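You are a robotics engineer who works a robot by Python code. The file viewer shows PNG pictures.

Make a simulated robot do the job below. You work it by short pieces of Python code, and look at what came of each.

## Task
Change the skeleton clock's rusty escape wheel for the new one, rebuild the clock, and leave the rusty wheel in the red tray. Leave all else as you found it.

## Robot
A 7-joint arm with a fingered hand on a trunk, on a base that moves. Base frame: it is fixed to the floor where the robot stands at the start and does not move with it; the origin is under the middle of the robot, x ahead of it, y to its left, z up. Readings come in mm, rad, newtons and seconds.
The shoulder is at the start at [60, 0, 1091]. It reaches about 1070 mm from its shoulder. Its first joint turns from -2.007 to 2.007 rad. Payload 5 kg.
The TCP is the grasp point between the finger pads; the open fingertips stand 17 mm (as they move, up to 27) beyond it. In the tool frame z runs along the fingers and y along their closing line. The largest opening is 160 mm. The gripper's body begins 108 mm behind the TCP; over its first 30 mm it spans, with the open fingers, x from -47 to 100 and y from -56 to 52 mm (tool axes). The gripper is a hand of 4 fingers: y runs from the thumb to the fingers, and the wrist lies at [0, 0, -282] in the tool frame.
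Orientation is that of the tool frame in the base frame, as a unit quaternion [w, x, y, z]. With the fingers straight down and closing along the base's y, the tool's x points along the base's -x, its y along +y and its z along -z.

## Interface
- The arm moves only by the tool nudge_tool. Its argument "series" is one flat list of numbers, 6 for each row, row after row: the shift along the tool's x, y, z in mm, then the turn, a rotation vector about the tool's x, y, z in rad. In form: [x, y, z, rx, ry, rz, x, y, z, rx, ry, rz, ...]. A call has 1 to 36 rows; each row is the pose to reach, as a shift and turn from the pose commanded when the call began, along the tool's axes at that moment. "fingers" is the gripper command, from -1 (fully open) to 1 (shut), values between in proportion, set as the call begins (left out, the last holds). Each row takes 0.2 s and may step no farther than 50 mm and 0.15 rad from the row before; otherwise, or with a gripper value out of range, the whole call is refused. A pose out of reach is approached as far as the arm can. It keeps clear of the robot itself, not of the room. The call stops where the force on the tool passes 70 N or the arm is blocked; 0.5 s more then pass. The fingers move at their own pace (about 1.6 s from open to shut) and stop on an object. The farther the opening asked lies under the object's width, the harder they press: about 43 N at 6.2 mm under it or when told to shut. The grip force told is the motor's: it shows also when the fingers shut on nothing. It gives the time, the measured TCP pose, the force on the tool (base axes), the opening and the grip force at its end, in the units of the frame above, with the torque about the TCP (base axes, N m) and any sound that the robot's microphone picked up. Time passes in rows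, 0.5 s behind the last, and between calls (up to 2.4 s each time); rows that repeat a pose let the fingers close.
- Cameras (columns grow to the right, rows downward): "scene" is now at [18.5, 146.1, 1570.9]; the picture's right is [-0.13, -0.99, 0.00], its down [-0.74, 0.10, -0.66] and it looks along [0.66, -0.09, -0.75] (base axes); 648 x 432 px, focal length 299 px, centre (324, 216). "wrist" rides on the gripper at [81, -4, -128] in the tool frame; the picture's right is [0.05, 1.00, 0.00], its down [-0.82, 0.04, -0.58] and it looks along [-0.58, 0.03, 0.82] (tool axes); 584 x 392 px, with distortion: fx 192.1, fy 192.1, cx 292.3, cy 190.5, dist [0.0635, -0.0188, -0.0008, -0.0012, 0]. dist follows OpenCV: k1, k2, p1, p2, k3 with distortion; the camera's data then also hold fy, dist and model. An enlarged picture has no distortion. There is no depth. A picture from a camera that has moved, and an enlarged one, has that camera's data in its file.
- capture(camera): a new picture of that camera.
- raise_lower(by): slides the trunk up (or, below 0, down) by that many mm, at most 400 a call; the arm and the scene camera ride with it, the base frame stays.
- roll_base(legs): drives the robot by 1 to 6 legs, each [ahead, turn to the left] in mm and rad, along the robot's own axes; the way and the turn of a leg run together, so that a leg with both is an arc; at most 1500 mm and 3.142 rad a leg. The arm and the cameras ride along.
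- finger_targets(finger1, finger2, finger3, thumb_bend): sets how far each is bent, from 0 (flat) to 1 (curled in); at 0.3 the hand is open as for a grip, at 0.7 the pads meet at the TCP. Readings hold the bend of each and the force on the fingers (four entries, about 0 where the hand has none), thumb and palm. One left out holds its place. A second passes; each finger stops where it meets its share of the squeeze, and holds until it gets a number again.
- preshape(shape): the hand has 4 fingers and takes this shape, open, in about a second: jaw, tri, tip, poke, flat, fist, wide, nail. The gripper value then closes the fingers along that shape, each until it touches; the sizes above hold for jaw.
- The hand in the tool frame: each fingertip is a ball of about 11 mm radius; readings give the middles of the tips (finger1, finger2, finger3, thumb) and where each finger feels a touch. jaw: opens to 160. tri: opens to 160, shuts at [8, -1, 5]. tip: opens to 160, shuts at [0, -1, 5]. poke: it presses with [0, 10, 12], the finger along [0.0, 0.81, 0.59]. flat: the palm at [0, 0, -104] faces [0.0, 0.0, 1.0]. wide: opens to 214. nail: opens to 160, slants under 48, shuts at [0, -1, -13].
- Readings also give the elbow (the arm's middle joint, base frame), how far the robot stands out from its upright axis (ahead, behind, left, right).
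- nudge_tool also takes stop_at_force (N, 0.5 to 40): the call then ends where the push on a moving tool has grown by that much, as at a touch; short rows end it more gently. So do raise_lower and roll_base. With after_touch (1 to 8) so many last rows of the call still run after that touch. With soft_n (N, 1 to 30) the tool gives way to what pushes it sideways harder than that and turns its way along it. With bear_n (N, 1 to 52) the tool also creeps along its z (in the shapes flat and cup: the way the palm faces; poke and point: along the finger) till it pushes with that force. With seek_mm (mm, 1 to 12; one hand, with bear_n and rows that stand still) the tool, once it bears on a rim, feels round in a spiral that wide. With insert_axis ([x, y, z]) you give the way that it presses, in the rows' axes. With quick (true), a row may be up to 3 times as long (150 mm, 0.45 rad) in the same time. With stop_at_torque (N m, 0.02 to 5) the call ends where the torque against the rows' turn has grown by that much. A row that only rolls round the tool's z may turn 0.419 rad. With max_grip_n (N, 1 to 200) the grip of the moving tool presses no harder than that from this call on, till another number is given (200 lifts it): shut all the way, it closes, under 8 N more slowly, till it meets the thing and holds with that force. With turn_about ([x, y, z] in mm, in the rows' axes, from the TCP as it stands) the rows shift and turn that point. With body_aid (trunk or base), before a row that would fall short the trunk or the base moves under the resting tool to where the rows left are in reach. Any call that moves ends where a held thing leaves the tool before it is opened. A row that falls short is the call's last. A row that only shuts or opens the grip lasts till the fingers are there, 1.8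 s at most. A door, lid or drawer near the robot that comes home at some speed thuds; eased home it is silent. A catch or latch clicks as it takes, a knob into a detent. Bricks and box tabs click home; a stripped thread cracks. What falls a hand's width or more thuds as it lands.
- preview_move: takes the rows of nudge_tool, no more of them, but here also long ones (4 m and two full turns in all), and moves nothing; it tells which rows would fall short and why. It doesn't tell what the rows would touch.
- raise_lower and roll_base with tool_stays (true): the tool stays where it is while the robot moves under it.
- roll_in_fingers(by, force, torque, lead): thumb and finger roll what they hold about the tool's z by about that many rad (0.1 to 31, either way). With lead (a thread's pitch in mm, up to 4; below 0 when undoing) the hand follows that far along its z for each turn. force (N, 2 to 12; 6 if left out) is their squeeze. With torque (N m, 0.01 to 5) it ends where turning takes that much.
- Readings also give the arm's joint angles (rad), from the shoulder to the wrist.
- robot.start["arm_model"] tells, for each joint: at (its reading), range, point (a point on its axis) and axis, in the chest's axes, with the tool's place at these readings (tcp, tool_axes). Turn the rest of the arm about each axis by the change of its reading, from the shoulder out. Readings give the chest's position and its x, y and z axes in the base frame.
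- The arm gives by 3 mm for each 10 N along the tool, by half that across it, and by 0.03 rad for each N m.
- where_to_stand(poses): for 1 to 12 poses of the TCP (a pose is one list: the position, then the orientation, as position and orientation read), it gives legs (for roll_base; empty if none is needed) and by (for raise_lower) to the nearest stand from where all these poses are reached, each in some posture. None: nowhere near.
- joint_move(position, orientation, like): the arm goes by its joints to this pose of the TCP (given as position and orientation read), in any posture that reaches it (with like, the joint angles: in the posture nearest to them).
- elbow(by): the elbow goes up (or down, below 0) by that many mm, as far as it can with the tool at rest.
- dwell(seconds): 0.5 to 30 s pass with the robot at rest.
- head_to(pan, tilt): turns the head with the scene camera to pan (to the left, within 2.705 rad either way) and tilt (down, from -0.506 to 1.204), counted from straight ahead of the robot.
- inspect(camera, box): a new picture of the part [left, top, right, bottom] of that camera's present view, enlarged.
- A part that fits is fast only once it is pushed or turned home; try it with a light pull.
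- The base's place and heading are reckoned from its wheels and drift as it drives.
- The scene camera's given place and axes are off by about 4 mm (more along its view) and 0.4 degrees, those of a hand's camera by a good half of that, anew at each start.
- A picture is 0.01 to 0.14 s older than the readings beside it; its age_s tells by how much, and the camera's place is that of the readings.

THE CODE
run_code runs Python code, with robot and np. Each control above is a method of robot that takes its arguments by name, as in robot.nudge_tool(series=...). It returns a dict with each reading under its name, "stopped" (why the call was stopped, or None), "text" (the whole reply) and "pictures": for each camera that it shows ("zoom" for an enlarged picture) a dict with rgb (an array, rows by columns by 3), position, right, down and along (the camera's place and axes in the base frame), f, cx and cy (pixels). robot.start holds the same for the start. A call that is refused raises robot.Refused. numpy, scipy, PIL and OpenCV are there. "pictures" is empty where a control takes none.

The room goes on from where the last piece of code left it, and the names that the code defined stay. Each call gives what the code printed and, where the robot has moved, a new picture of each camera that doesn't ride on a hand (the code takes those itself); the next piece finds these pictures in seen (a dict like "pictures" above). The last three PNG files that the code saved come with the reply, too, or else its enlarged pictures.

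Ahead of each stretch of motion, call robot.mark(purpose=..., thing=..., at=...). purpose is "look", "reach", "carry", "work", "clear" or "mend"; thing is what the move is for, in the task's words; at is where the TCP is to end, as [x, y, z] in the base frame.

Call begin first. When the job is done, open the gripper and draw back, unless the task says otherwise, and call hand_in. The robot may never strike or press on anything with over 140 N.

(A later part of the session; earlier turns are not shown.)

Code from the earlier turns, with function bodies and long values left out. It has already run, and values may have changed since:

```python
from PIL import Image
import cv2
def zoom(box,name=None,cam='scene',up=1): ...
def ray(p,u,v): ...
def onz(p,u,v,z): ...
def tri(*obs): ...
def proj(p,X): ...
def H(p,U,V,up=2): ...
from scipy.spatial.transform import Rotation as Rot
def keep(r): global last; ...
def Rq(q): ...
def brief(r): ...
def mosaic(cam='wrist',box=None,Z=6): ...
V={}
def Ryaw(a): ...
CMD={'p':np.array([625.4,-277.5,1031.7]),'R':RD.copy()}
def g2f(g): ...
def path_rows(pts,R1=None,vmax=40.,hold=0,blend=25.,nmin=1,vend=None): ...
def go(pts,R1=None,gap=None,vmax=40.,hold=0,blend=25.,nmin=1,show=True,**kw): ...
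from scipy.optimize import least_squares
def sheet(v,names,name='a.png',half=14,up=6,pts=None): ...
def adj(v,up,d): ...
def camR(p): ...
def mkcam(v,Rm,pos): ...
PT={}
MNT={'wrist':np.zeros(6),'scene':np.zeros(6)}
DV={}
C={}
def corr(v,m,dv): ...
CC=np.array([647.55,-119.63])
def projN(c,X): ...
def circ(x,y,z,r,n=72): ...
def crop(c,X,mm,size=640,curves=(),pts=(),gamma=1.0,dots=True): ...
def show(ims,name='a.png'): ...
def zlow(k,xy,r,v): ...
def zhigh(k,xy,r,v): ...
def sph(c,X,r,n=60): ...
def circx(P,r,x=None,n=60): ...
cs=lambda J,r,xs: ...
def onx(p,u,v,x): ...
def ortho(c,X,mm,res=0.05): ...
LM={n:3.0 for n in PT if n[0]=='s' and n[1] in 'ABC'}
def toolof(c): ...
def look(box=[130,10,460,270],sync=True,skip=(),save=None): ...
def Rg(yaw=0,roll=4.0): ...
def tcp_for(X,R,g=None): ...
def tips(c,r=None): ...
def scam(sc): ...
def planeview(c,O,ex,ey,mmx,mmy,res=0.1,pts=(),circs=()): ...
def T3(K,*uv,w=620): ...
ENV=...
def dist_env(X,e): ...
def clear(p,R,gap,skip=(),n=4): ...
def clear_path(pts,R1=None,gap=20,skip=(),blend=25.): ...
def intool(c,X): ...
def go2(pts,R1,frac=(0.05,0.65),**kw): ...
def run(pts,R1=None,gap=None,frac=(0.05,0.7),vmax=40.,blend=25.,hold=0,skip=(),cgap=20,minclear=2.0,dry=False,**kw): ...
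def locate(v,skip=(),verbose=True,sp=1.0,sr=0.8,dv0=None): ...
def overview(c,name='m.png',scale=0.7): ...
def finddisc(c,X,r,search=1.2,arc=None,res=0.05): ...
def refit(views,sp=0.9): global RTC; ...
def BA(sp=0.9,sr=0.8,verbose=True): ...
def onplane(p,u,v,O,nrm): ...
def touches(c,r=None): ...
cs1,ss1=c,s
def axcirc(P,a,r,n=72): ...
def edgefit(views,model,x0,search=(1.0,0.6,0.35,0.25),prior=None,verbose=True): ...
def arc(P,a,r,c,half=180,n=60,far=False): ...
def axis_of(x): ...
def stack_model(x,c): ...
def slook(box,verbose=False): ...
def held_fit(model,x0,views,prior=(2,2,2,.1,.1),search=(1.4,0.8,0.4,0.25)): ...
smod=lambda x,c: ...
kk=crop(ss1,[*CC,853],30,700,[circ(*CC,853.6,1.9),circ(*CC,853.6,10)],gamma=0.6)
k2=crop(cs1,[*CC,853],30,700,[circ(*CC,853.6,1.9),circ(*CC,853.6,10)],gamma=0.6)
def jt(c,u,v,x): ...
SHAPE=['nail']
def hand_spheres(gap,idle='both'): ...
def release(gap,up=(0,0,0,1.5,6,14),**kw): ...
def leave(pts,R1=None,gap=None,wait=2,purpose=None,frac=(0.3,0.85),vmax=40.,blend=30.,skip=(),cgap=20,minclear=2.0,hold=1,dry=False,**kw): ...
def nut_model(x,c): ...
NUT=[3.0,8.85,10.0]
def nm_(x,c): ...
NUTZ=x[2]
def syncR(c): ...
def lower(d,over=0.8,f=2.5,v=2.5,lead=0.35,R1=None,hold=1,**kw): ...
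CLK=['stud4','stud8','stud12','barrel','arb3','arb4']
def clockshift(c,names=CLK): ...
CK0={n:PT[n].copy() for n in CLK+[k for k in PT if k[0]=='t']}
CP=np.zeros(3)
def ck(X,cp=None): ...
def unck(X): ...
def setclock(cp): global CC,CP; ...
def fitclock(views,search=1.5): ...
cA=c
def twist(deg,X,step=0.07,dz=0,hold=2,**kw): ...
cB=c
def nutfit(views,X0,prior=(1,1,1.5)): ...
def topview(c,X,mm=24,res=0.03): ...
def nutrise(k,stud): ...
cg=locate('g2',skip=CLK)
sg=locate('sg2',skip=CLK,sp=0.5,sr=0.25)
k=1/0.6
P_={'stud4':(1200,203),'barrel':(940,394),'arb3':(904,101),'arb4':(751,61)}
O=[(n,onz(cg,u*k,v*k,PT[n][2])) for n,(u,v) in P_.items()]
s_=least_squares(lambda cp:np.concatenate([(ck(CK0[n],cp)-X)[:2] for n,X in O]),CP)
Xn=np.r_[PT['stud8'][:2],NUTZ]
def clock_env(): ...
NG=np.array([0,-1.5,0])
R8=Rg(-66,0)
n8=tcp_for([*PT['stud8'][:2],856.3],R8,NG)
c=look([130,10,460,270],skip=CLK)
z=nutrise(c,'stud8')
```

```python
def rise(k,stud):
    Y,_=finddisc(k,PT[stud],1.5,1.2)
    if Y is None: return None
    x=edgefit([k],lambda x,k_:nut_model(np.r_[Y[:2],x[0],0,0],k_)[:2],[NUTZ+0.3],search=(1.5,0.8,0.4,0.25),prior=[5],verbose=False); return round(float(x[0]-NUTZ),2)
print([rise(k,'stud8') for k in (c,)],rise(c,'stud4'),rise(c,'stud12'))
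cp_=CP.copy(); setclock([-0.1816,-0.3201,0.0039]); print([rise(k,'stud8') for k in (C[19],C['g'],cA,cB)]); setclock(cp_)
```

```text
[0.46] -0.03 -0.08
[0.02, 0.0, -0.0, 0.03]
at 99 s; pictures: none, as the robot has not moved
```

```python
print(last['joint angles'],last['elbow'])
n8=tcp_for([*PT['stud8'][:2],855.9],R8,NG)
for y in (-66,-20,30,60,85): print(y,clear(tcp_for([*PT['stud8'][:2],855.9],Rg(y,0),NG),Rg(y,0),24,('nut8',),5))
robot.mark(purpose='reach',thing='nut at 8',at=n8.round().tolist())
r=lower(n8-c['tp'],over=0,f=3,v=6,R1=R8,fingers=g2f(24))
BOXS=[200,100,385,240]
c=look([150,30,440,260]); print(intool(c,PT['stud8']).round(2))
print(robot.preview_move(series=[0,0,0,0,0,-2.6])['text'])
```

```text
[0.579, 0.243, 0.417, 2.293, -0.367, 0.733, -0.639] [359.9, -55.2, 1460.1]
-66 [(('thumb', 'dial'), np.float64(0.2)), (('finger', 'dial'), np.float64(0.7)), (('idle', 'dial'), np.float64(4.5)), (('idle', 'plate'), np.float64(25.4)), (('idle', 'base'), np.float64(26.4))]
-20 [(('thumb', 'dial'), np.float64(0.2)), (('finger', 'dial'), np.float64(2.0)), (('idle', 'blade'), np.float64(12.5)), (('idle', 'parked'), np.float64(12.7)), (('thumb', 'nut4'), np.float64(30.9))]
30 [(('thumb', 'stack'), np.float64(-4.5)), (('thumb', 'dial'), np.float64(0.2)), (('finger', 'dial'), np.float64(7.4)), (('idle', 'parked'), np.float64(11.4)), (('idle', 'blade'), np.float64(13.6))]
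60 [(('thumb', 'dial'), np.float64(0.2)), (('thumb', 'stack'), np.float64(0.7)), (('finger', 'dial'), np.float64(6.7)), (('thumb', 'mw'), np.float64(8.6)), (('thumb', 'nut12'), np.float64(28.5))]
85 [(('thumb', 'dial'), np.float64(0.2)), (('finger', 'dial'), np.float64(3.8)), (('thumb', 'mw'), np.float64(21.0)), (('thumb', 'stack'), np.float64(22.3)), (('thumb', 'nut12'), np.float64(31.2))]
stopped: None | t=101.2 position=[621.2, -74.5, 857.4] orientation=[0.001, 0.545, 0.838, 0.001] force=[0.7, -0.2, 0.8] wrist_torque=[0.02, 0.01, 0.0] finger_gap=24.8 grasp_force=0.1 finger forces=[0.0, 0.0, 0.0, 0.0, 0.0, 0.1] fingertips=[[30.5, 124.4, -14.3], [0.6, 23.2, -12.2], [-29.9, 125.2, -15.1], [0.8, -24.7, -14.2]]
   > joints allow a turn about the tool's z of: [5.76, -2.967]
view 30 dv [-0.33  1.3   0.28  0.23 -0.    0.65] {'pinN1': 0.5, 'pinR3': 0.3, 'stud8': 0.5, 'stud12': 0.5, 'arb3': 0.8, 'barrel': 1.3}
tool [621.27 -73.4  856.03] cmd [621.85 -73.54 855.9 ] rot err mrad [ 0.9 -0.6 -2.1]
[-0.36 -1.02 -9.62]
every row is in reach
fingertips at the last pose, as now bent (base frame): [[495.0, -89.0, 872.0], [599.0, -72.0, 869.0], [501.0, -29.0, 873.0], [647.0, -78.0, 871.0]]
at 101 s; pictures: scene, 647_zoom.png, 648_zoom.png, 649_zoom.png
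```

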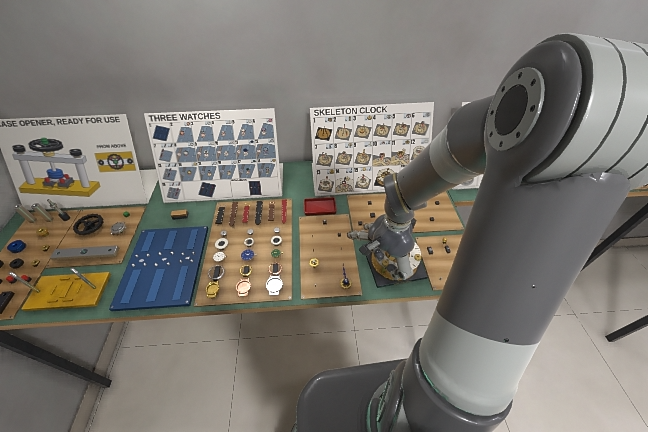

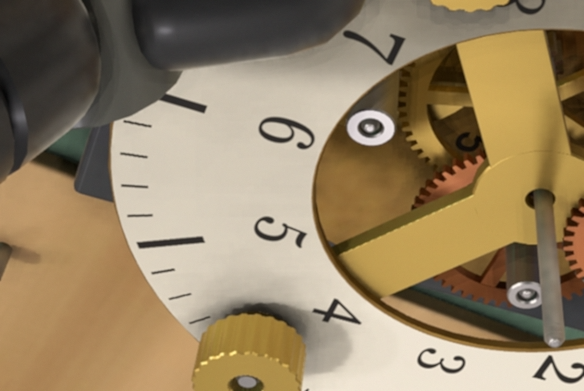

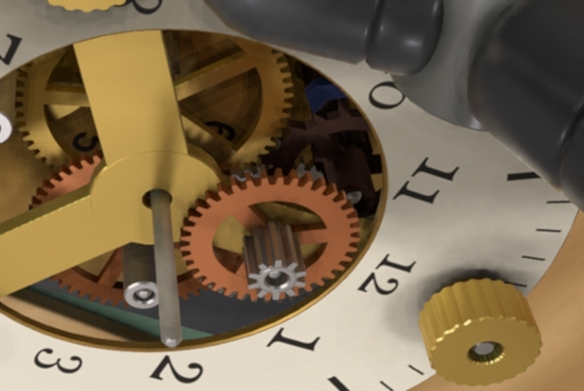

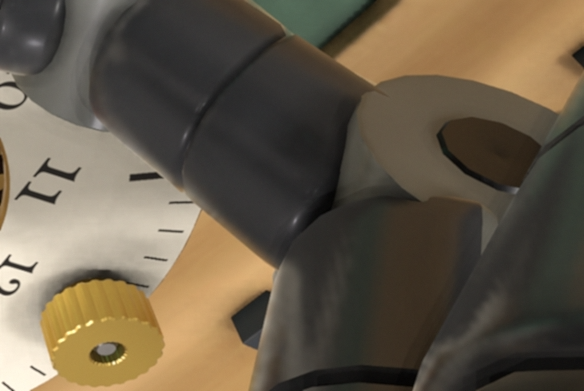

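```python
def spin(deg,Xt,fingers=None,pre=1,post=0,step=0.40,dz=0.0,**kw):
    """pure roll about the line through Xt (tool frame); positive is anticlockwise from above"""
    a=np.radians(deg); n=max(2,int(np.ceil(abs(a)/step+1))); w_=np.ones(n); w_[0]=w_[-1]=0.5; s=np.cumsum(w_)/w_.sum()
    rows=[[0,0,-dz,0,0,0]]*pre+[[0,0,-dz,0,0,-a*t] for t in s]; rows+=rows[-1:]*post
    if fingers is not None: kw['fingers']=fingers
    r=keep(robot.nudge_tool(series=[float(x) for x in np.ravel(rows)],turn_about=[float(Xt[0]),float(Xt[1]),0.0],**kw))
    Xt=np.array([Xt[0],Xt[1],0.]); P=CMD['p']+CMD['R']@Xt; CMD['R']=CMD['R']@Rot.from_euler('z',-a).as_matrix(); CMD['p']=P-CMD['R']@Xt+[0,0,dz]
    return r
robot.mark(purpose='work',thing='nut at 8',at=n8.round().tolist())
Xt=intool(c,PT['stud8'])
r=spin(80,Xt,fingers=1,max_grip_n=7,pre=3,post=1,step=0.3); brief(r)
r=go(CMD['p']+[0,0,1.6],nmin=3,hold=2,stop_at_force=2.5)
c=look([150,30,440,260]); syncR(c); print(touches(c)); clockshift(c); print('rise',rise(c,'stud8'))
show([crop(c,PT['stud8'],40,800,gamma=0.7)])
```

```text
stopped: None | t=104.0 position=[619.9, -74.5, 857.5] orientation=[-0.001, -0.122, 0.993, 0.004] force=[-1.4, 0.2, 1.4] wrist_torque=[-0.04, 0.0, -0.01] finger_gap=11.6 grasp_force=7.4 finger forces=[0.0, 6.5, 0.0, 0.0, 6.2, 0.0] fingertips=[[30.0, 98.5, 3.2], [-0.6, 14.6, -12.4], [-30.4, 94.8, 3.6], [0.7, -19.6, -13.5]]
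   > touch: [-, [-0.1, 7.3, -12.1], -, [0.1, -10.7, -12.4]]
   > joints allow a turn about the tool's z of: [6.283, -1.571]
stopped: None | t=105.2 position=[619.9, -74.4, 857.8] orientation=[-0.002, -0.121, 0.993, 0.002] force=[-1.4, -0.8, 0.6] wrist_torque=[0.01, -0.03, 0.0] finger_gap=11.3 grasp_force=6.4 finger forces=[0.0, 6.2, 0.0, 0.0, 5.9, 0.0] fingertips=[[30.0, 98.5, 3.2], [-0.6, 14.6, -12.4], [-30.4, 94.8, 3.6], [0.7, -19.6, -13.5]]
   > mean force: [-1.19, 0.42, 0.82]
   > touch: [-, [-0.2, 7.7, -11.5], -, [0.4, -10.6, -11.9]]
   > joints allow a turn about the tool's z of: [6.283, -1.571]
view 31 dv [ 0.77  0.13  1.39 -0.18  0.31  1.38] {'sB_FL': 0.2, 'sC_FR': 0.2, 'pinR2': 0.3, 'stud4': 0.5, 'stud8': 0.4, 'stud12': 0.2, 'barrel': 3.9}
tool [620.18 -72.69 856.11] cmd [619.89 -73.24 857.63] rot err mrad [ 5.1  2.6 -1.9]
[[618.6, -65.2, 867.7], [622.4, -83.1, 868.0]]
   stud8 [-0.05 -0.02] 0.9
   stud12 [-0.05  0.02] 0.52
rise 0.58
at 105 s; pictures: scene, a.png
```

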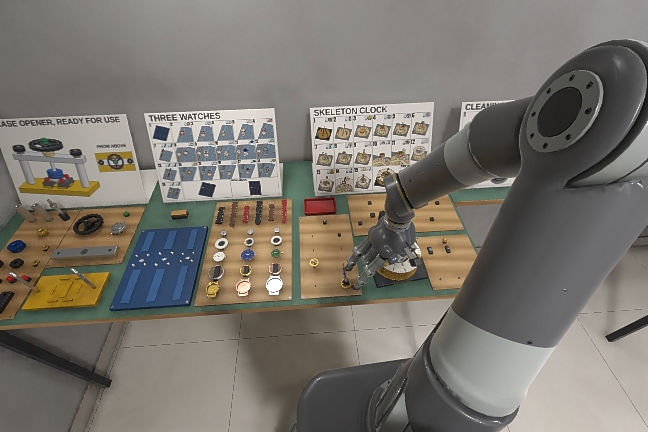

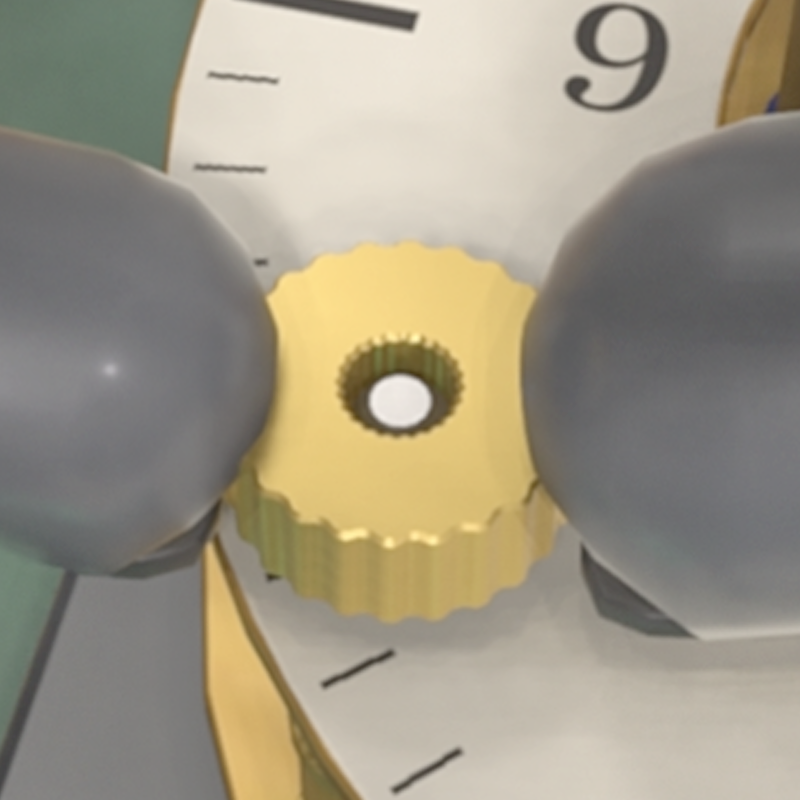

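```python
robot.mark(purpose='reach',thing='nut at 8',at=[621,-73,876])
rows=[np.r_[CMD['R'].T@np.array([0,0,z]),0,0,0] for z in (0,0,8,28,48,56)]
r=keep(robot.nudge_tool(series=[float(x) for x in np.ravel(rows)],fingers=g2f(24))); CMD['p']=CMD['p']+[0,0,56]
r=keep(robot.preshape(shape='jaw')); SHAPE[0]='jaw'; print(r['joint angles'])
r=spin(-274,[0,-1.3],fingers=g2f(24),pre=0,post=1); brief(r); print(r['joint angles'],r['elbow'])
c=look([130,10,460,270]); syncR(c)
def yaw_of(R): return float(np.degrees(np.arctan2(-R[0,1],R[1,1])))
print('yaw',yaw_of(c['tR']),intool(c,PT['stud8']).round(2)); overview(c,'m.png',0.6)
```

```text
[0.913, 0.208, 0.761, 2.274, -0.429, 0.852, -2.044]
stopped: None | t=111.9 position=[619.4, -76.0, 915.4] orientation=[-0.002, 0.765, -0.644, -0.002] force=[-0.5, -0.8, 0.7] wrist_torque=[0.01, -0.06, 0.03] finger_gap=25.0 grasp_force=0.0 finger forces=[0.0, 0.0, 0.1, 0.0, 0.0, 0.0] fingertips=[[30.4, 21.6, 5.4], [-0.7, 22.5, 5.5], [-29.5, 22.3, 5.5], [0.4, -24.5, 4.0]]
   > joints allow a turn about the tool's z of: [0.524, -6.283]
[0.302, 0.152, 0.103, 2.278, -0.234, 0.833, 2.562] [338.0, -24.6, 1468.4]
view 32 dv [ 1.    3.04  0.25  0.32  0.38 -0.21] {'sB_FL': 0.2, 'sC_FL': 0.3, 'sC_FR': 0.4, 'pinR2': 0.2, 'stud4': 0.5, 'stud8': 1.1, 'stud12': 1.8, 'arb3': 1.7, 'arb4': 4.3, 'barrel': 1.5}
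tool [618.85 -74.3  913.32] cmd [619.22 -74.18 912.1 ] rot err mrad [ 2.5 -3.8  0.4]
yaw 99.91434000893689 [ 0.47 -1.51 47.67]
at 112 s; pictures: scene, m.png
```

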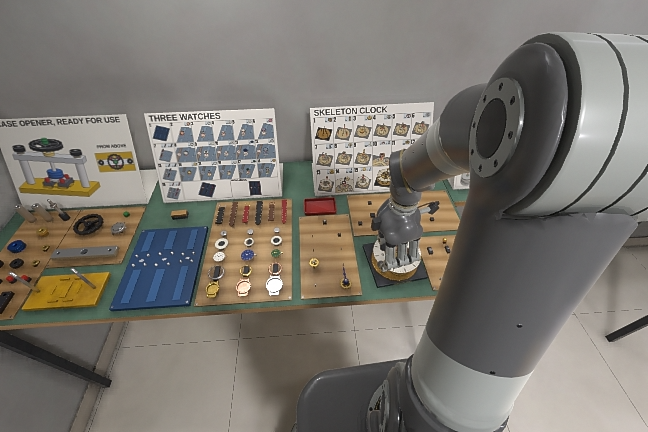

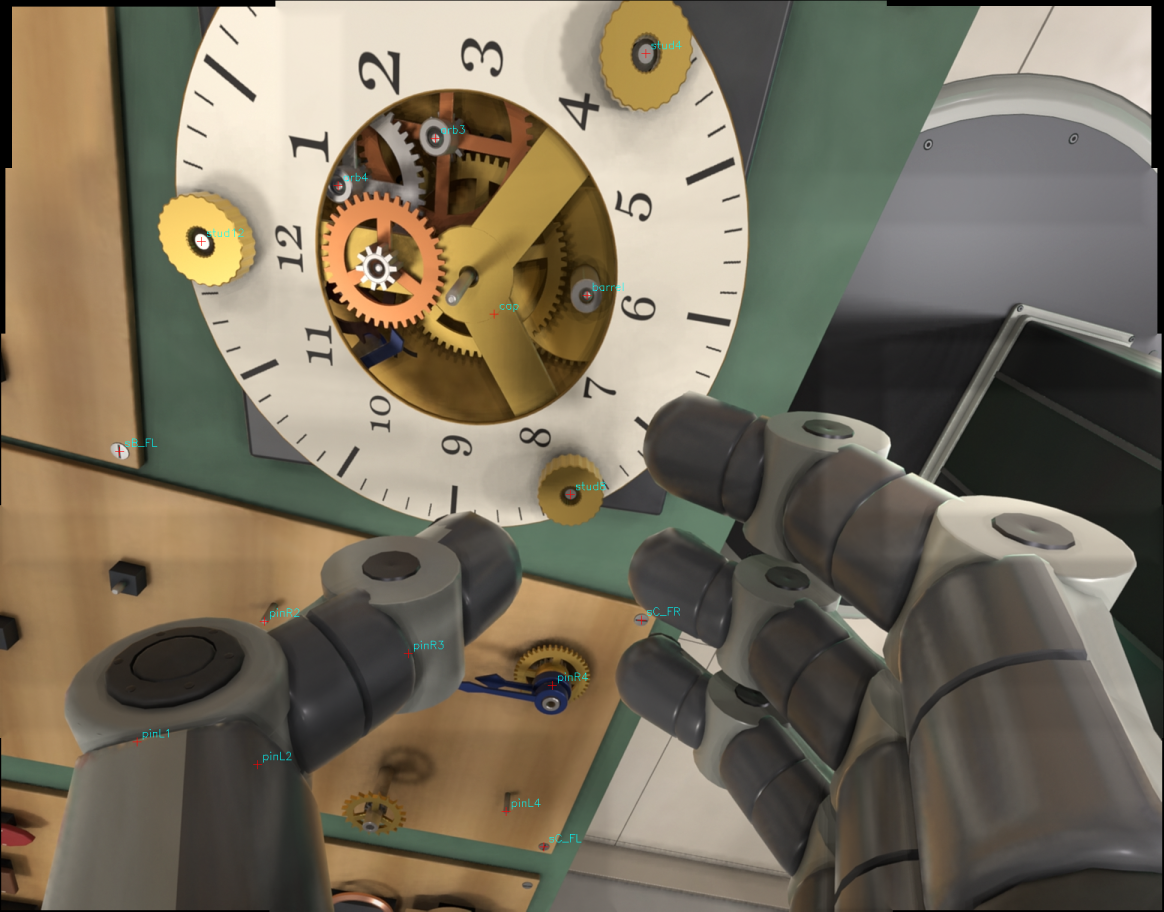

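```python
c=locate(32,skip=CLK); fitclock([c]); clockshift(c); CMD['p']=c['tp'].copy(); syncR(c); clock_env()
print('f1 DIP',jt(c,828/.6,429/.6,40.8),'f2 DIP',jt(c,787/.6,578/.6,10.8),'tIP',jt(c,391/.6,566/.6,15.5),'f1 PIP',jt(c,1032/.6,531/.6,43))
print('closed on cap: f2 DIP',jt(C[5],864/.7,671/.7,10.8),V[5]['read']['fingertips'][1],'tIP',jt(C[5],500/.7,661/.7,15.5))
top=tri((c,452/.6,299/.6),(cs1,*projN(cs1,[647.5,-119.6,881])[0]))
kk=crop(c,[*CC,878],20,600,[circ(*CC,881,0.5),circ(*CC,879.5,1.5)],gamma=0.7); k2=crop(C[29],[*CC,878],20,600,[circ(*CC,881,0.5),circ(*CC,879.5,1.5)],gamma=0.7)
D=c['tp']+c['tR']@jt(c,828/.6,429/.6,40.8)
def circ_t(c,P,r,n=60):
    a=np.linspace(0,2*np.pi,n); return c['tp']+(np.array(P)+np.c_[0*a,r*np.cos(a),r*np.sin(a)])@c['tR'].T
J1=jt(c,828/.6,429/.6,40.8)
k3=crop(c,D,60,600,[circ_t(c,J1+[-0.8,0,0],10.6),circ_t(c,J1+[-20.8,0,0],10.6)],gamma=0.7); show([kk,k2,k3])
```

```text
view 32 dv [0. 0. 0. 0. 0. 0.] {}
Traceback (most recent call last):
  File "code70", line 1, in <module>
    c=locate(32,skip=CLK); fitclock([c]); clockshift(c); CMD['p']=c['tp'].copy(); syncR(c); clock_env()
                           ~~~~~~~~^^^^^
  File "code59", line 24, in fitclock
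    s_=least_squares(f,CP,loss='soft_l1'); setclock(s_.x); print('clock pose',CP.round(4),'from',[n for n,_ in O],'rms',(np.sqrt((s_.fun[:-3]**2).mean())*0.08).round(2))
  File "code59", line 23, in <lambda>
    f=lambda cp:np.r_[np.concatenate([(ck(CK0[n],cp)-X)[:2] for n,X in O])/0.08,(cp-CP)/[3,3,0.05]]
                      ~~~~~~~~~~~~~~^^^^^^^^^^^^^^^^^^^^^^^^^^^^^^^^^^^^^^
ValueError: need at least one array to concatenate
at 112 s; pictures: none, as the robot has not moved
```

```python
def locate(v,skip=(),verbose=True,sp=1.2,sr=0.8,dv0=None):
    m=MNT[V[v]['cam']]; dv=np.zeros(6) if dv0 is None else np.array(dv0,float); c=mkcam(v,*corr(v,m,dv)); Hh,Ww=c['rgb'].shape[:2]; ob={}
    for it,srch in enumerate((4.5 if V[v]['cam']=='wrist' else 2,1.4,0.6)):
        ob={}
        for n,r_ in LM.items():
            if n in skip or (PT[n]-c['position'])@c['along']<30: continue
            u,w_=projN(c,PT[n])[0]
            if not(8<u<Ww-8 and 8<w_<Hh-8): continue
            X,s=finddisc(c,PT[n],r_,srch,res=0.08 if it==0 else 0.05)
            if X is not None and s>(0.27,0.24,0.2)[it]: ob[n]=projN(c,X)[0]
        if not ob: break
        P=np.array([PT[n] for n in ob]); U=np.array(list(ob.values()))
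        def res(d): return np.r_[(projN(mkcam(v,*corr(v,m,d)),P)-U).ravel()/0.6,d[:3]/sp,d[3:]/sr]
        if it==0: dv=least_squares(res,dv,loss='soft_l1',f_scale=2.0).x
        dv=least_squares(res,dv,loss='cauchy',f_scale=2.0).x; c=mkcam(v,*corr(v,m,dv))
    e={n:float(np.linalg.norm(projN(c,PT[n])[0]-ob[n])) for n in ob}
    V[v]['obs']={n:tuple(ob[n]) for n in ob if e[n]<2.5}; DV[v]=dv; C[v]=c
    p,Rt=toolof(c); c['tp']=p; c['tR']=Rt; c['v']=v; c['n']=len(V[v]['obs'])
    if verbose: print('view',v,'dv',dv.round(2),{n:round(x,1) for n,x in e.items()})
    return c
c=locate(32,skip=CLK); fitclock([c]); clockshift(c); CMD['p']=c['tp'].copy(); syncR(c); clock_env()
print('f1 DIP',jt(c,828/.6,429/.6,40.8),'f2 DIP',jt(c,787/.6,578/.6,10.8),'tIP',jt(c,391/.6,566/.6,15.5),'f1 PIP',jt(c,1032/.6,531/.6,43))
print('closed on cap: f2 DIP',jt(C[5],864/.7,671/.7,10.8),V[5]['read']['fingertips'][1],'tIP',jt(C[5],500/.7,661/.7,15.5))
kk=crop(c,[*CC,878],20,600,[circ(*CC,881,0.5),circ(*CC,879.5,1.5)],gamma=0.7); k2=crop(C[29],[*CC,878],20,600,[circ(*CC,881,0.5),circ(*CC,879.5,1.5)],gamma=0.7)
def circ_t(c,P,r,n=60):
    a=np.linspace(0,2*np.pi,n); return c['tp']+(np.array(P)+np.c_[0*a,r*np.cos(a),r*np.sin(a)])@c['tR'].T
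J1=jt(c,828/.6,429/.6,40.8); D=c['tp']+c['tR']@J1
k3=crop(c,D,60,600,[circ_t(c,J1+[-0.8,0,0],10.6),circ_t(c,J1+[-20.8,0,0],10.6)],gamma=0.7); show([kk,k2,k3])
```

```text
view 32 dv [ 0.9   2.96  0.27  0.42  0.1  -0.27] {'sB_FL': 0.2, 'sC_FL': 0.3, 'sC_FR': 0.1, 'pinR2': 0.2}
clock pose [9.344  0.1904 0.0818] from ['stud4', 'stud8', 'stud12', 'barrel', 'arb3'] rms 0.12
   stud4 [-0.03  0.05] 0.69
   stud8 [-0.05 -0.06] 0.57
   stud12 [-0.14 -0.01] 0.97
   barrel [0.14 0.24] 0.44
   arb3 [ 0.17 -0.13] 0.49
   arb4 [ 0.55 -0.16] 0.27
f1 DIP [40.8 42.3 -8.8] f2 DIP [ 10.8  41.5 -10.4] tIP [ 15.5 -35.1 -20.6] f1 PIP [ 43.   54.7 -51.3]
closed on cap: f2 DIP [ 10.8  32.1 -10.1] [0.0, 12.1, 4.8] tIP [ 15.5 -28.3 -20.2]
at 112 s; pictures: a.png
```

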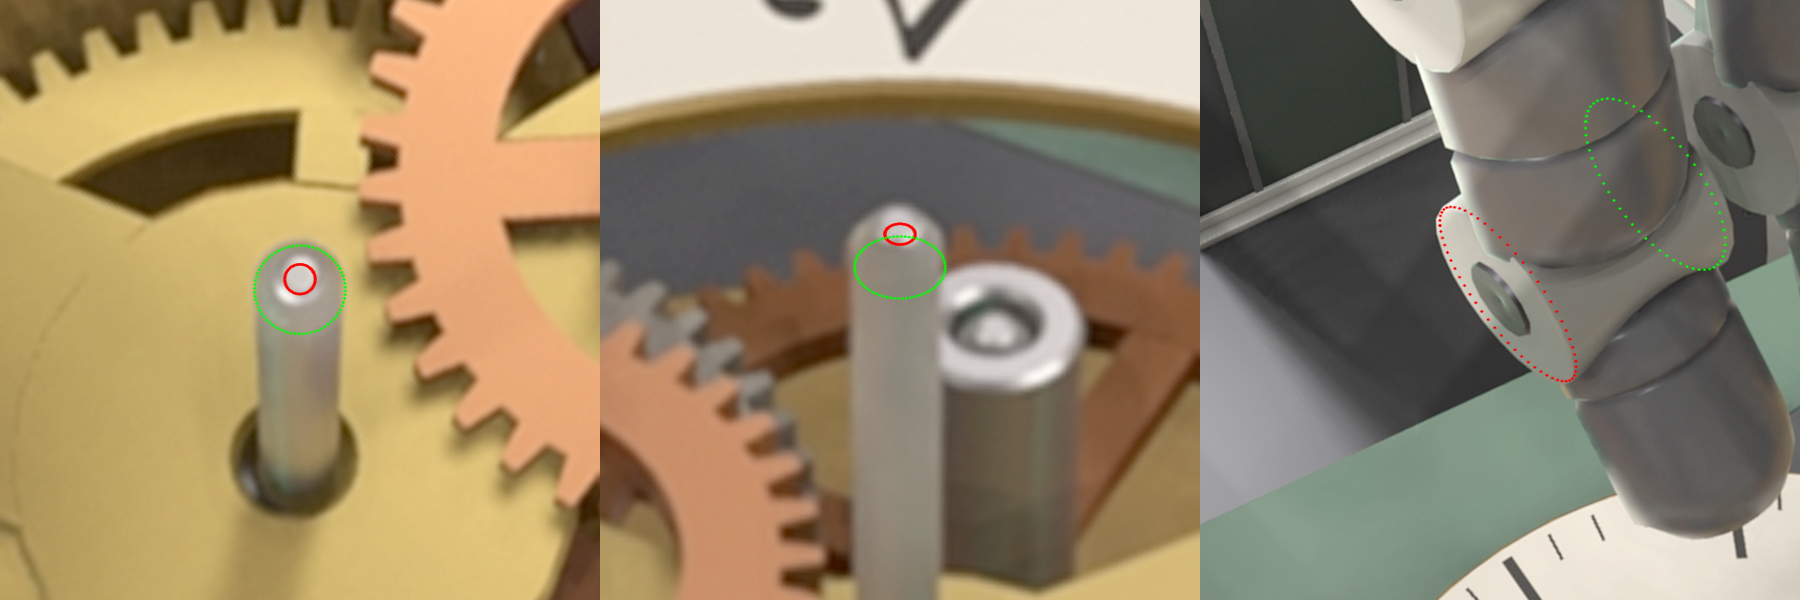

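```python
RJ=Rg(100,0); n8=tcp_for([*PT['stud8'][:2],876.0],RJ,[0,-1.3,0])
r=lower(n8-c['tp'],over=0,f=3,v=9,R1=RJ)
c=look([150,10,440,260]); print(intool(c,PT['stud8']).round(2))
d=n8-c['tp']; print(d)
r=go(CMD['p']+d*[1,1,0.5],hold=4,fingers=1,max_grip_n=9)
c=look([150,10,440,260]); print(intool(c,PT['stud8']).round(2),touches(c))
show([crop(c,PT['stud8']+[0,0,5],110,1000,gamma=0.7)])
```

```text
stopped: None | t=113.9 position=[620.2, -76.8, 877.9] orientation=[0.003, 0.767, -0.642, 0.0] force=[0.7, 0.5, 0.1] wrist_torque=[-0.01, 0.02, -0.01] finger_gap=25.0 grasp_force=0.0 finger forces=[0.1, 0.1, 0.1, 0.0, 0.0, 0.1] fingertips=[[30.4, 21.6, 5.4], [-0.7, 22.5, 5.5], [-29.5, 22.3, 5.5], [0.4, -24.5, 4.0]]
   > joints allow a turn about the tool's z of: [0.524, -6.283]
view 33 dv [ 1.13  1.96 -0.63  0.37  0.21 -0.43] {'stud4': 0.4, 'stud8': 1.0, 'stud12': 2.5, 'arb3': 1.8, 'arb4': 5.0, 'barrel': 1.6}
tool [619.8  -75.22 875.92] cmd [619.06 -74.49 876.  ] rot err mrad [-2.1  1.5  2.7]
[-0.87 -0.72 10.27]
[-0.74381088  0.73646445  0.0794025 ]
stopped: None | t=115.4 position=[618.6, -74.6, 877.8] orientation=[0.002, 0.767, -0.642, 0.001] force=[1.7, 0.0, 0.5] wrist_torque=[-0.02, 0.0, -0.02] finger_gap=10.1 grasp_force=8.9 finger forces=[0.0, 3.4, 0.0, 0.0, 4.1, 0.1] fingertips=[[29.9, 7.8, 4.8], [-0.5, 16.2, 6.1], [-29.8, 7.4, 5.3], [-0.3, -19.6, 2.3]]
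   > mean force: [0.01, -0.24, 0.36]
   > touch: [-, [-0.7, 6.7, 8.1], -, [0.2, -9.5, 8.3]]
   > joints allow a turn about the tool's z of: [0.524, -6.283]
view 34 dv [ 1.5   1.82 -0.58  0.31  0.13  0.21] {'stud4': 0.6, 'stud8': 0.6, 'stud12': 2.5, 'arb3': 1.9, 'arb4': 5.3, 'barrel': 1.6}
tool [618.71 -73.91 875.89] cmd [619.06 -74.49 875.96] rot err mrad [-3.3  2.3  2.2]
[ 0.61 -1.57 10.24] [[612.0, -74.4, 867.8], [628.1, -72.5, 867.6]]
at 115 s; pictures: scene, a.png
```

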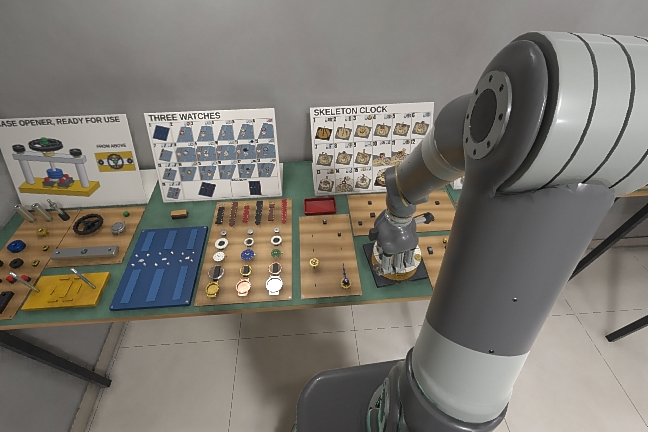

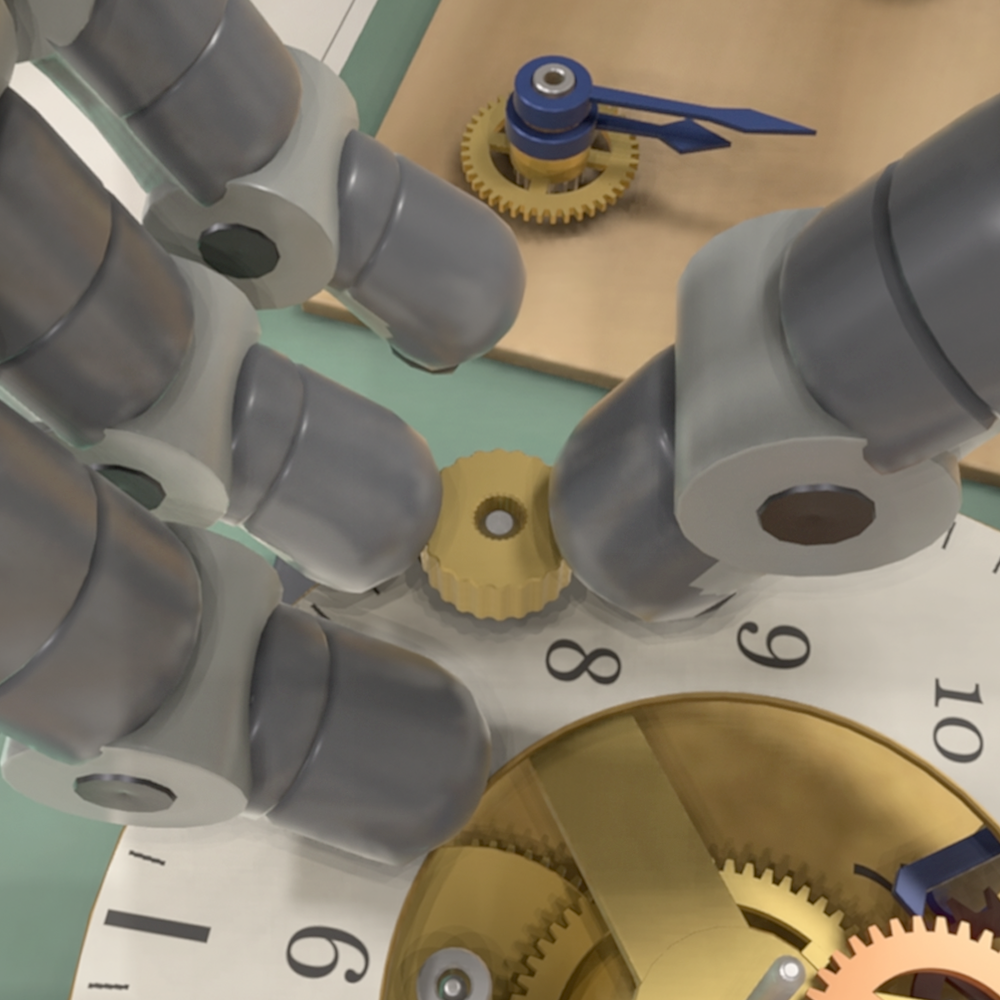

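```python
robot.mark(purpose='work',thing='nut at 8',at=n8.round().tolist())
Xt=intool(c,PT['stud8'])
r=spin(300,Xt,pre=0,post=2,step=0.28,max_grip_n=11,stop_at_torque=0.18); brief(r); print(r['joint angles'])
c=look([150,10,440,260],skip=CLK); syncR(c); print(intool(c,PT['stud8']).round(2),touches(c)); clockshift(c); print('rise',rise(c,'stud8'),'yaw',yaw_of(c['tR']))
show([crop(c,PT['stud8']+[0,0,0],50,800,gamma=0.7)])
```

```text
stopped: None | t=119.9 position=[619.9, -74.2, 879.4] orientation=[-0.001, -0.342, 0.94, -0.002] force=[1.5, -0.3, 3.6] wrist_torque=[-0.02, -0.01, -0.02] finger_gap=6.8 grasp_force=9.3 finger forces=[0.0, 5.6, 0.1, 0.0, 6.9, 0.0] fingertips=[[30.3, 5.3, 3.5], [0.2, 14.7, 7.2], [-30.0, 4.7, 5.1], [-0.7, -17.9, 4.0]]
   > mean force: [1.35, -0.24, 3.35]
   > touch: [-, [-0.4, 6.8, 9.2], -, [-0.2, -9.9, 9.1]]
   > joints allow a turn about the tool's z of: [5.76, -1.047]
[1.213, 0.478, 1.148, 2.3, -0.901, 0.874, -2.084]
view 35 dv [ 0.94  0.18 -0.18  0.03 -0.03 -0.04] {'sB_FL': 0.2, 'pinR2': 0.2}
tool [619.72 -73.   877.33] cmd [619.82 -72.64 875.89] rot err mrad [-3.6 -2.   0.5]
[ 0.33 -1.31 11.69] [[615.7, -67.6, 868.1], [626.3, -80.5, 868.3]]
   stud4 [-0.4  -0.12] 0.72
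   stud8 [-0.3  -0.15] 0.84
   barrel [-0.29  0.15] 0.46
   arb3 [-0.22 -0.32] 0.49
rise 1.23 yaw 40.02883284167314
at 120 s; pictures: scene, a.png
```

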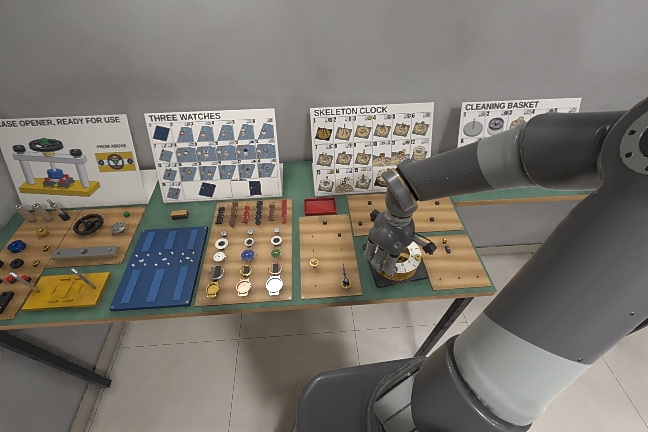

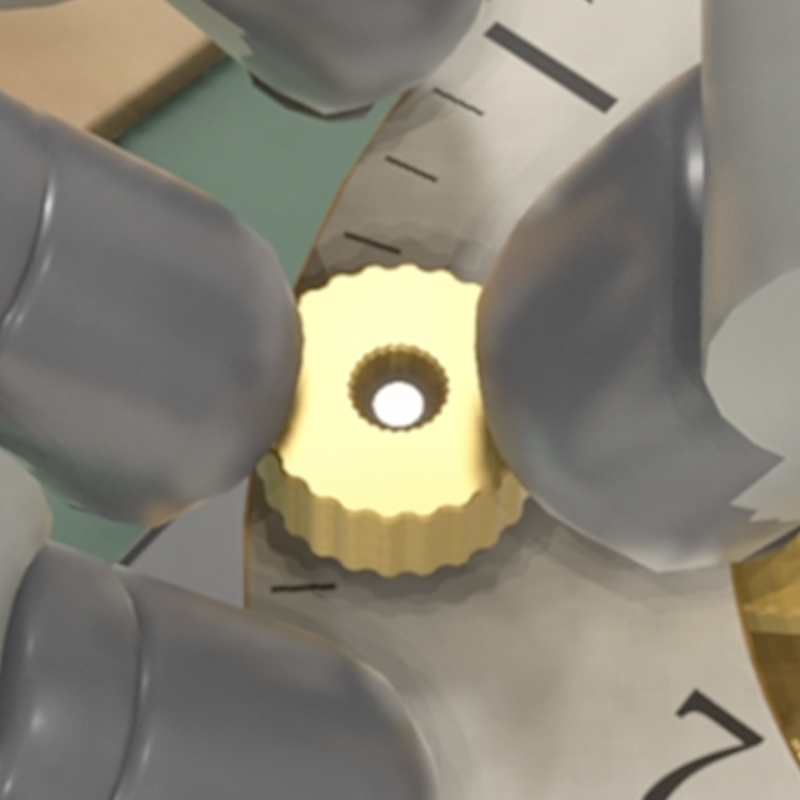

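```python
def shift(d,n=3,hold=1,**kw):
    d=np.array(d,float); rows=[np.r_[CMD['R'].T@(d*t),0,0,0] for t in list(np.arange(1,n+1)/n)+[1]*hold]
    r=keep(robot.nudge_tool(series=[float(x) for x in np.ravel(rows)],**kw)); CMD['p']=CMD['p']+d; return r
r=shift([0,0,3.0],n=3,hold=2); brief(r)
c=look([150,10,440,260],skip=CLK); print(intool(c,PT['stud8']).round(2),touches(c)); print('rise',rise(c,'stud8'))
show([crop(c,PT['stud8']+[0,0,0],50,600,gamma=0.7)])
```

```text
stopped: None | t=121.1 position=[619.9, -74.9, 881.1] orientation=[-0.001, -0.341, 0.94, -0.001] force=[0.5, 0.4, 0.5] wrist_torque=[-0.01, 0.0, -0.02] finger_gap=5.5 grasp_force=5.1 finger forces=[0.0, 2.8, 0.1, 0.0, 2.9, 0.0] fingertips=[[30.3, 7.2, 5.4], [0.5, 14.4, 5.9], [-30.3, 5.7, 5.9], [-0.2, -19.2, 4.0]]
   > mean force: [0.14, 0.54, 0.98]
   > touch: [-, [0.2, 6.6, 11.0], -, [-0.2, -9.5, 10.6]]
   > joints allow a turn about the tool's z of: [5.76, -1.047]
view 36 dv [0.3  0.84 0.22 0.13 0.01 0.  ] {'sB_FL': 0.2, 'pinR2': 0.2}
tool [619.49 -72.41 879.34] cmd [619.72 -73.   880.33] rot err mrad [-2.1  2.9 -1.6]
[ 0.48 -1.91 13.71] [[615.1, -67.5, 868.3], [625.7, -79.6, 868.8]]
rise 1.22
at 121 s; pictures: scene, a.png
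```

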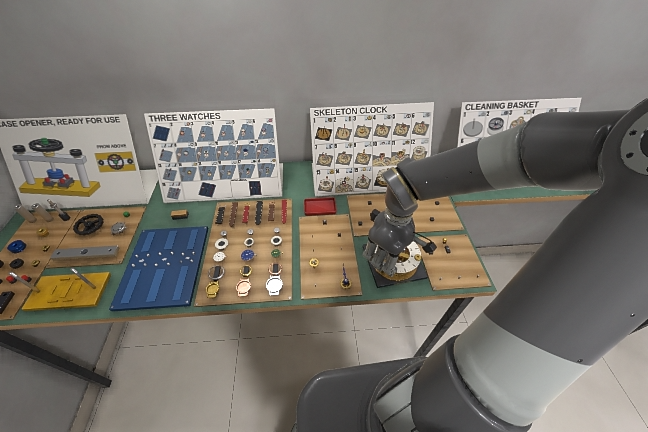

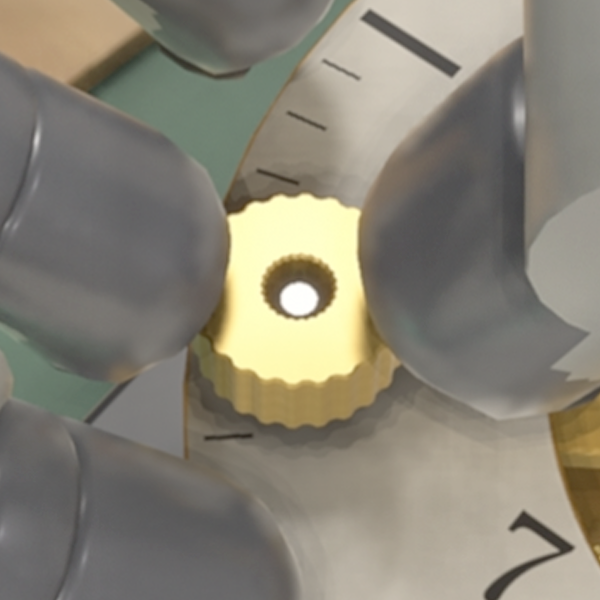

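```python
def windback(deg,stud,z_end,gap=23,lift=884.5,step=0.40):
    """open, lift over the arbor, roll by deg about the stud, sink to z_end"""
    a=np.radians(deg); n=max(2,int(np.ceil(abs(a)/step+1))); w_=np.ones(n); w_[0]=w_[-1]=0.5; s=np.cumsum(w_)/w_.sum()
    Xt=np.array([0,-1.3,0]); P=CMD['p']+CMD['R']@Xt; R=CMD['R']
    d0=np.r_[(PT[stud]-P)[:2],max(lift-P[2],0)]; d1=np.r_[d0[:2],z_end-P[2]]
    rows=[np.zeros(6),np.r_[R.T@(d0*0.6),0,0,0],np.r_[R.T@d0,0,0,0]]+[np.r_[R.T@d0,0,0,-a*t] for t in s]+[np.r_[R.T@(d0+(d1-d0)*t),0,0,-a] for t in (0.6,1)]
    r=keep(robot.nudge_tool(series=[float(x) for x in np.ravel(rows)],turn_about=Xt.tolist(),fingers=g2f(gap)))
    CMD['R']=R@Rot.from_euler('z',-a).as_matrix(); CMD['p']=P+d1-CMD['R']@Xt; return r
def qlook(stud,box=[190,20,400,240]):
    c=look(box,skip=[n for n in CLK if n!=stud]); rs=rise(c,stud); Xt=intool(c,PT[stud])
    print('  yaw',round(yaw_of(c['tR']),1),'stud in tool',Xt.round(2),'rise',rs,'force',last.get('mean force',last['force']),'ff',last['finger forces'],'j7',last['joint angles'][6],last['stopped'],[l for l in last['text'].split('\n') if 'heard' in l]); return c,Xt,rs
def stroke(deg,stud,c,z,grip=10,step=0.36,**kw):
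    """centre on the stud, shut, roll by deg"""
    a=np.radians(deg); n=max(2,int(np.ceil(abs(a)/step+1))); w_=np.ones(n); w_[0]=w_[-1]=0.5; s=np.cumsum(w_)/w_.sum()
    Xt=np.array([0,-1.3,0]); R=CMD['R']; P=c['tp']+c['tR']@Xt; d=np.r_[(PT[stud]-P)[:2],z-P[2]]
    rows=[np.r_[R.T@d,0,0,0]]*3+[np.r_[R.T@d,0,0,-a*t] for t in s]
    r=keep(robot.nudge_tool(series=[float(x) for x in np.ravel(rows)],turn_about=Xt.tolist(),fingers=1,max_grip_n=grip,**kw))
    CMD['R']=R@Rot.from_euler('z',-a).as_matrix(); CMD['p']=P+d-CMD['R']@Xt; return r
V['g3']=mosaic('wrist',[100,0,584,270]); cg=locate('g3',skip=CLK); fitclock([cg]); CMD['p']=cg['tp'].copy(); CMD['R']=Rg(40,0)
robot.mark(purpose='work',thing='nut at 8',at=n8.round().tolist())
r=windback(-300,'stud8',876.3); c,Xt,rs=qlook('stud8')
assert abs(Xt[0])<2.5 and abs(Xt[1]+1.3)<2.5 and not r['stopped']
r=stroke(300,'stud8',c,876.2); c,Xt,rs=qlook('stud8')
show([crop(c,PT['stud8'],50,600,gamma=0.7)])
```

```text
view g3 dv [ 0.26  0.94 -0.14  0.96 -0.03 -0.84] {'sA_BL': 0.4, 'sB_FL': 0.3, 'pinR2': 0.3}
clock pose [9.2412 0.3655 0.0809] from ['stud4', 'stud8', 'barrel', 'arb3'] rms 0.13
view 37 dv [ 1.1   1.7   0.52  0.09 -0.05 -0.04] {'stud8': 0.1}
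tool [619.29 -74.58 875.56] cmd [619.   -74.28 876.3 ] rot err mrad [-1.1  6.6  4.2]
  yaw 100.2 stud in tool [-0.34 -1.14  9.91] rise 1.22 force [0.3, 0.0, -0.3] ff [0.0, 0.0, 0.0, 0.1, 0.0, 0.0] j7 2.649 None []
view 38 dv [-0.11  0.81  0.31 -0.03  0.03 -0.17] {'sB_FL': 0.2, 'stud8': 0.1}
tool [619.69 -73.8  878.22] cmd [619.44 -73.06 876.2 ] rot err mrad [-7.   3.3  7.5]
  yaw 40.4 stud in tool [-0.37 -0.54 12.57] rise 1.79 force [0.0, -1.2, 3.0] ff [0.0, 3.1, 0.1, 0.0, 4.6, 0.1] j7 -2.075 None []
at 131 s; pictures: scene, a.png
```

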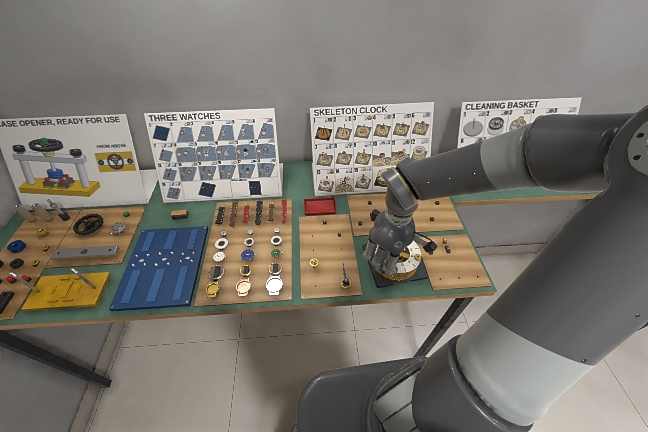

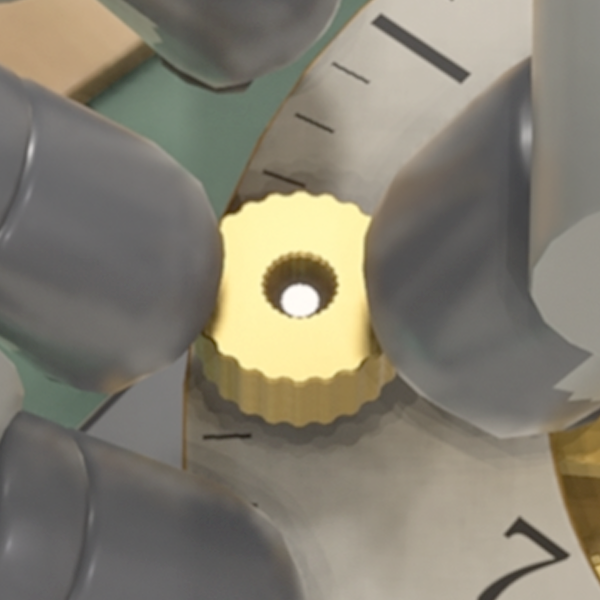

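```python
def rise2(k,stud,guess):
    x=edgefit([k],lambda x,k_:nut_model(np.r_[PT[stud][:2],x[0],0,0],k_)[:2],[NUTZ+guess],search=(0.9,0.6,0.4,0.25),prior=[5],verbose=False); return round(float(x[0]-NUTZ),2)
RS={'stud8':1.79}
def qlook(stud,guess=0,box=[150,5,450,250]):
    c=look(box,skip=[stud,'arb4','arb3','barrel'] if RS[stud]+guess>1.7 else ['arb4','arb3','barrel']); rs=rise2(c,stud,RS[stud]+guess); Xt=intool(c,PT[stud])
    F=last.get('mean force',last['force']); 
    if abs(F[2])>1.2: CMD['p'][2]-=0.3*F[2]
    print('  yaw',round(yaw_of(c['tR']),1),'stud in tool',Xt.round(2),'RISE',rs,'force',F,'ff',last['finger forces'],'j7',last['joint angles'][6],last['stopped'],[l for l in last['text'].split('\n') if 'heard' in l]); return c,Xt,rs
CMD['p'][2]-=0.9; ims=[]
for i in range(2):
    r=windback(-300,'stud8',876.3); c,Xt,rs=qlook('stud8'); RS['stud8']=rs; ims.append(crop(c,PT['stud8'],40,450,nut_model(np.r_[PT['stud8'][:2],NUTZ+rs,0,0],c),gamma=0.7))
    assert abs(Xt[0])<2.5 and abs(Xt[1]+1.3)<2.5 and not r['stopped']
    r=stroke(300,'stud8',c,876.2); c,Xt,rs2=qlook('stud8',0.58); ims.append(crop(c,PT['stud8'],40,450,nut_model(np.r_[PT['stud8'][:2],NUTZ+rs2,0,0],c),gamma=0.7)); RS['stud8']=rs2
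    if r['stopped'] or rs2-rs<0.25 or 'heard' in r['text']: break
show(ims)
```

```text
view 39 dv [0. 0. 0. 0. 0. 0.] {}
tool [618.16 -75.13 875.4 ] cmd [619.   -74.28 876.3 ] rot err mrad [-0.2  1.6 -2.4]
  yaw 99.9 stud in tool [-0.7  -2.29  9.75] RISE 1.26 force [0.6, -1.1, 0.3] ff [0.1, 0.0, 0.0, 0.0, 0.0, 0.0] j7 2.677 None []
view 40 dv [ 1.08  0.64 -0.49  0.21 -0.29 -0.79] {'sB_FL': 0.1, 'pinR2': 0.4, 'stud4': 0.2}
tool [620.75 -73.78 877.67] cmd [619.44 -73.06 876.2 ] rot err mrad [-7.6  3.6  3.7]
  yaw 40.2 stud in tool [ 0.45  0.14 12.03] RISE 2.37 force [1.0, -4.8, 2.4] ff [0.0, 4.0, 0.1, 0.0, 8.9, 0.1] j7 -2.042 None []
view 41 dv [0. 0. 0. 0. 0. 0.] {}
tool [617.85 -73.7  874.37] cmd [619.   -74.28 876.3 ] rot err mrad [2.5 3.9 4.1]
  yaw 100.2 stud in tool [ 0.8  -2.36  8.71] RISE 1.79 force [0.4, -0.5, -0.1] ff [0.1, 0.1, 0.0, 0.1, 0.1, 0.0] j7 2.681 None []
view 42 dv [ 1.09  1.52 -0.87  0.22 -0.25 -0.82] {'sB_FL': 0.3, 'pinR2': 0.4, 'stud4': 0.2}
tool [620.6  -72.74 879.37] cmd [619.44 -73.06 876.2 ] rot err mrad [-5.1 -0.7  4.2]
  yaw 40.2 stud in tool [ 1.05 -0.73 13.73] RISE 2.53 force [0.3, -2.7, 3.1] ff [0.0, 1.6, 0.0, 0.1, 4.4, 0.0] j7 -2.025 None []
at 151 s; pictures: scene, a.png
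```

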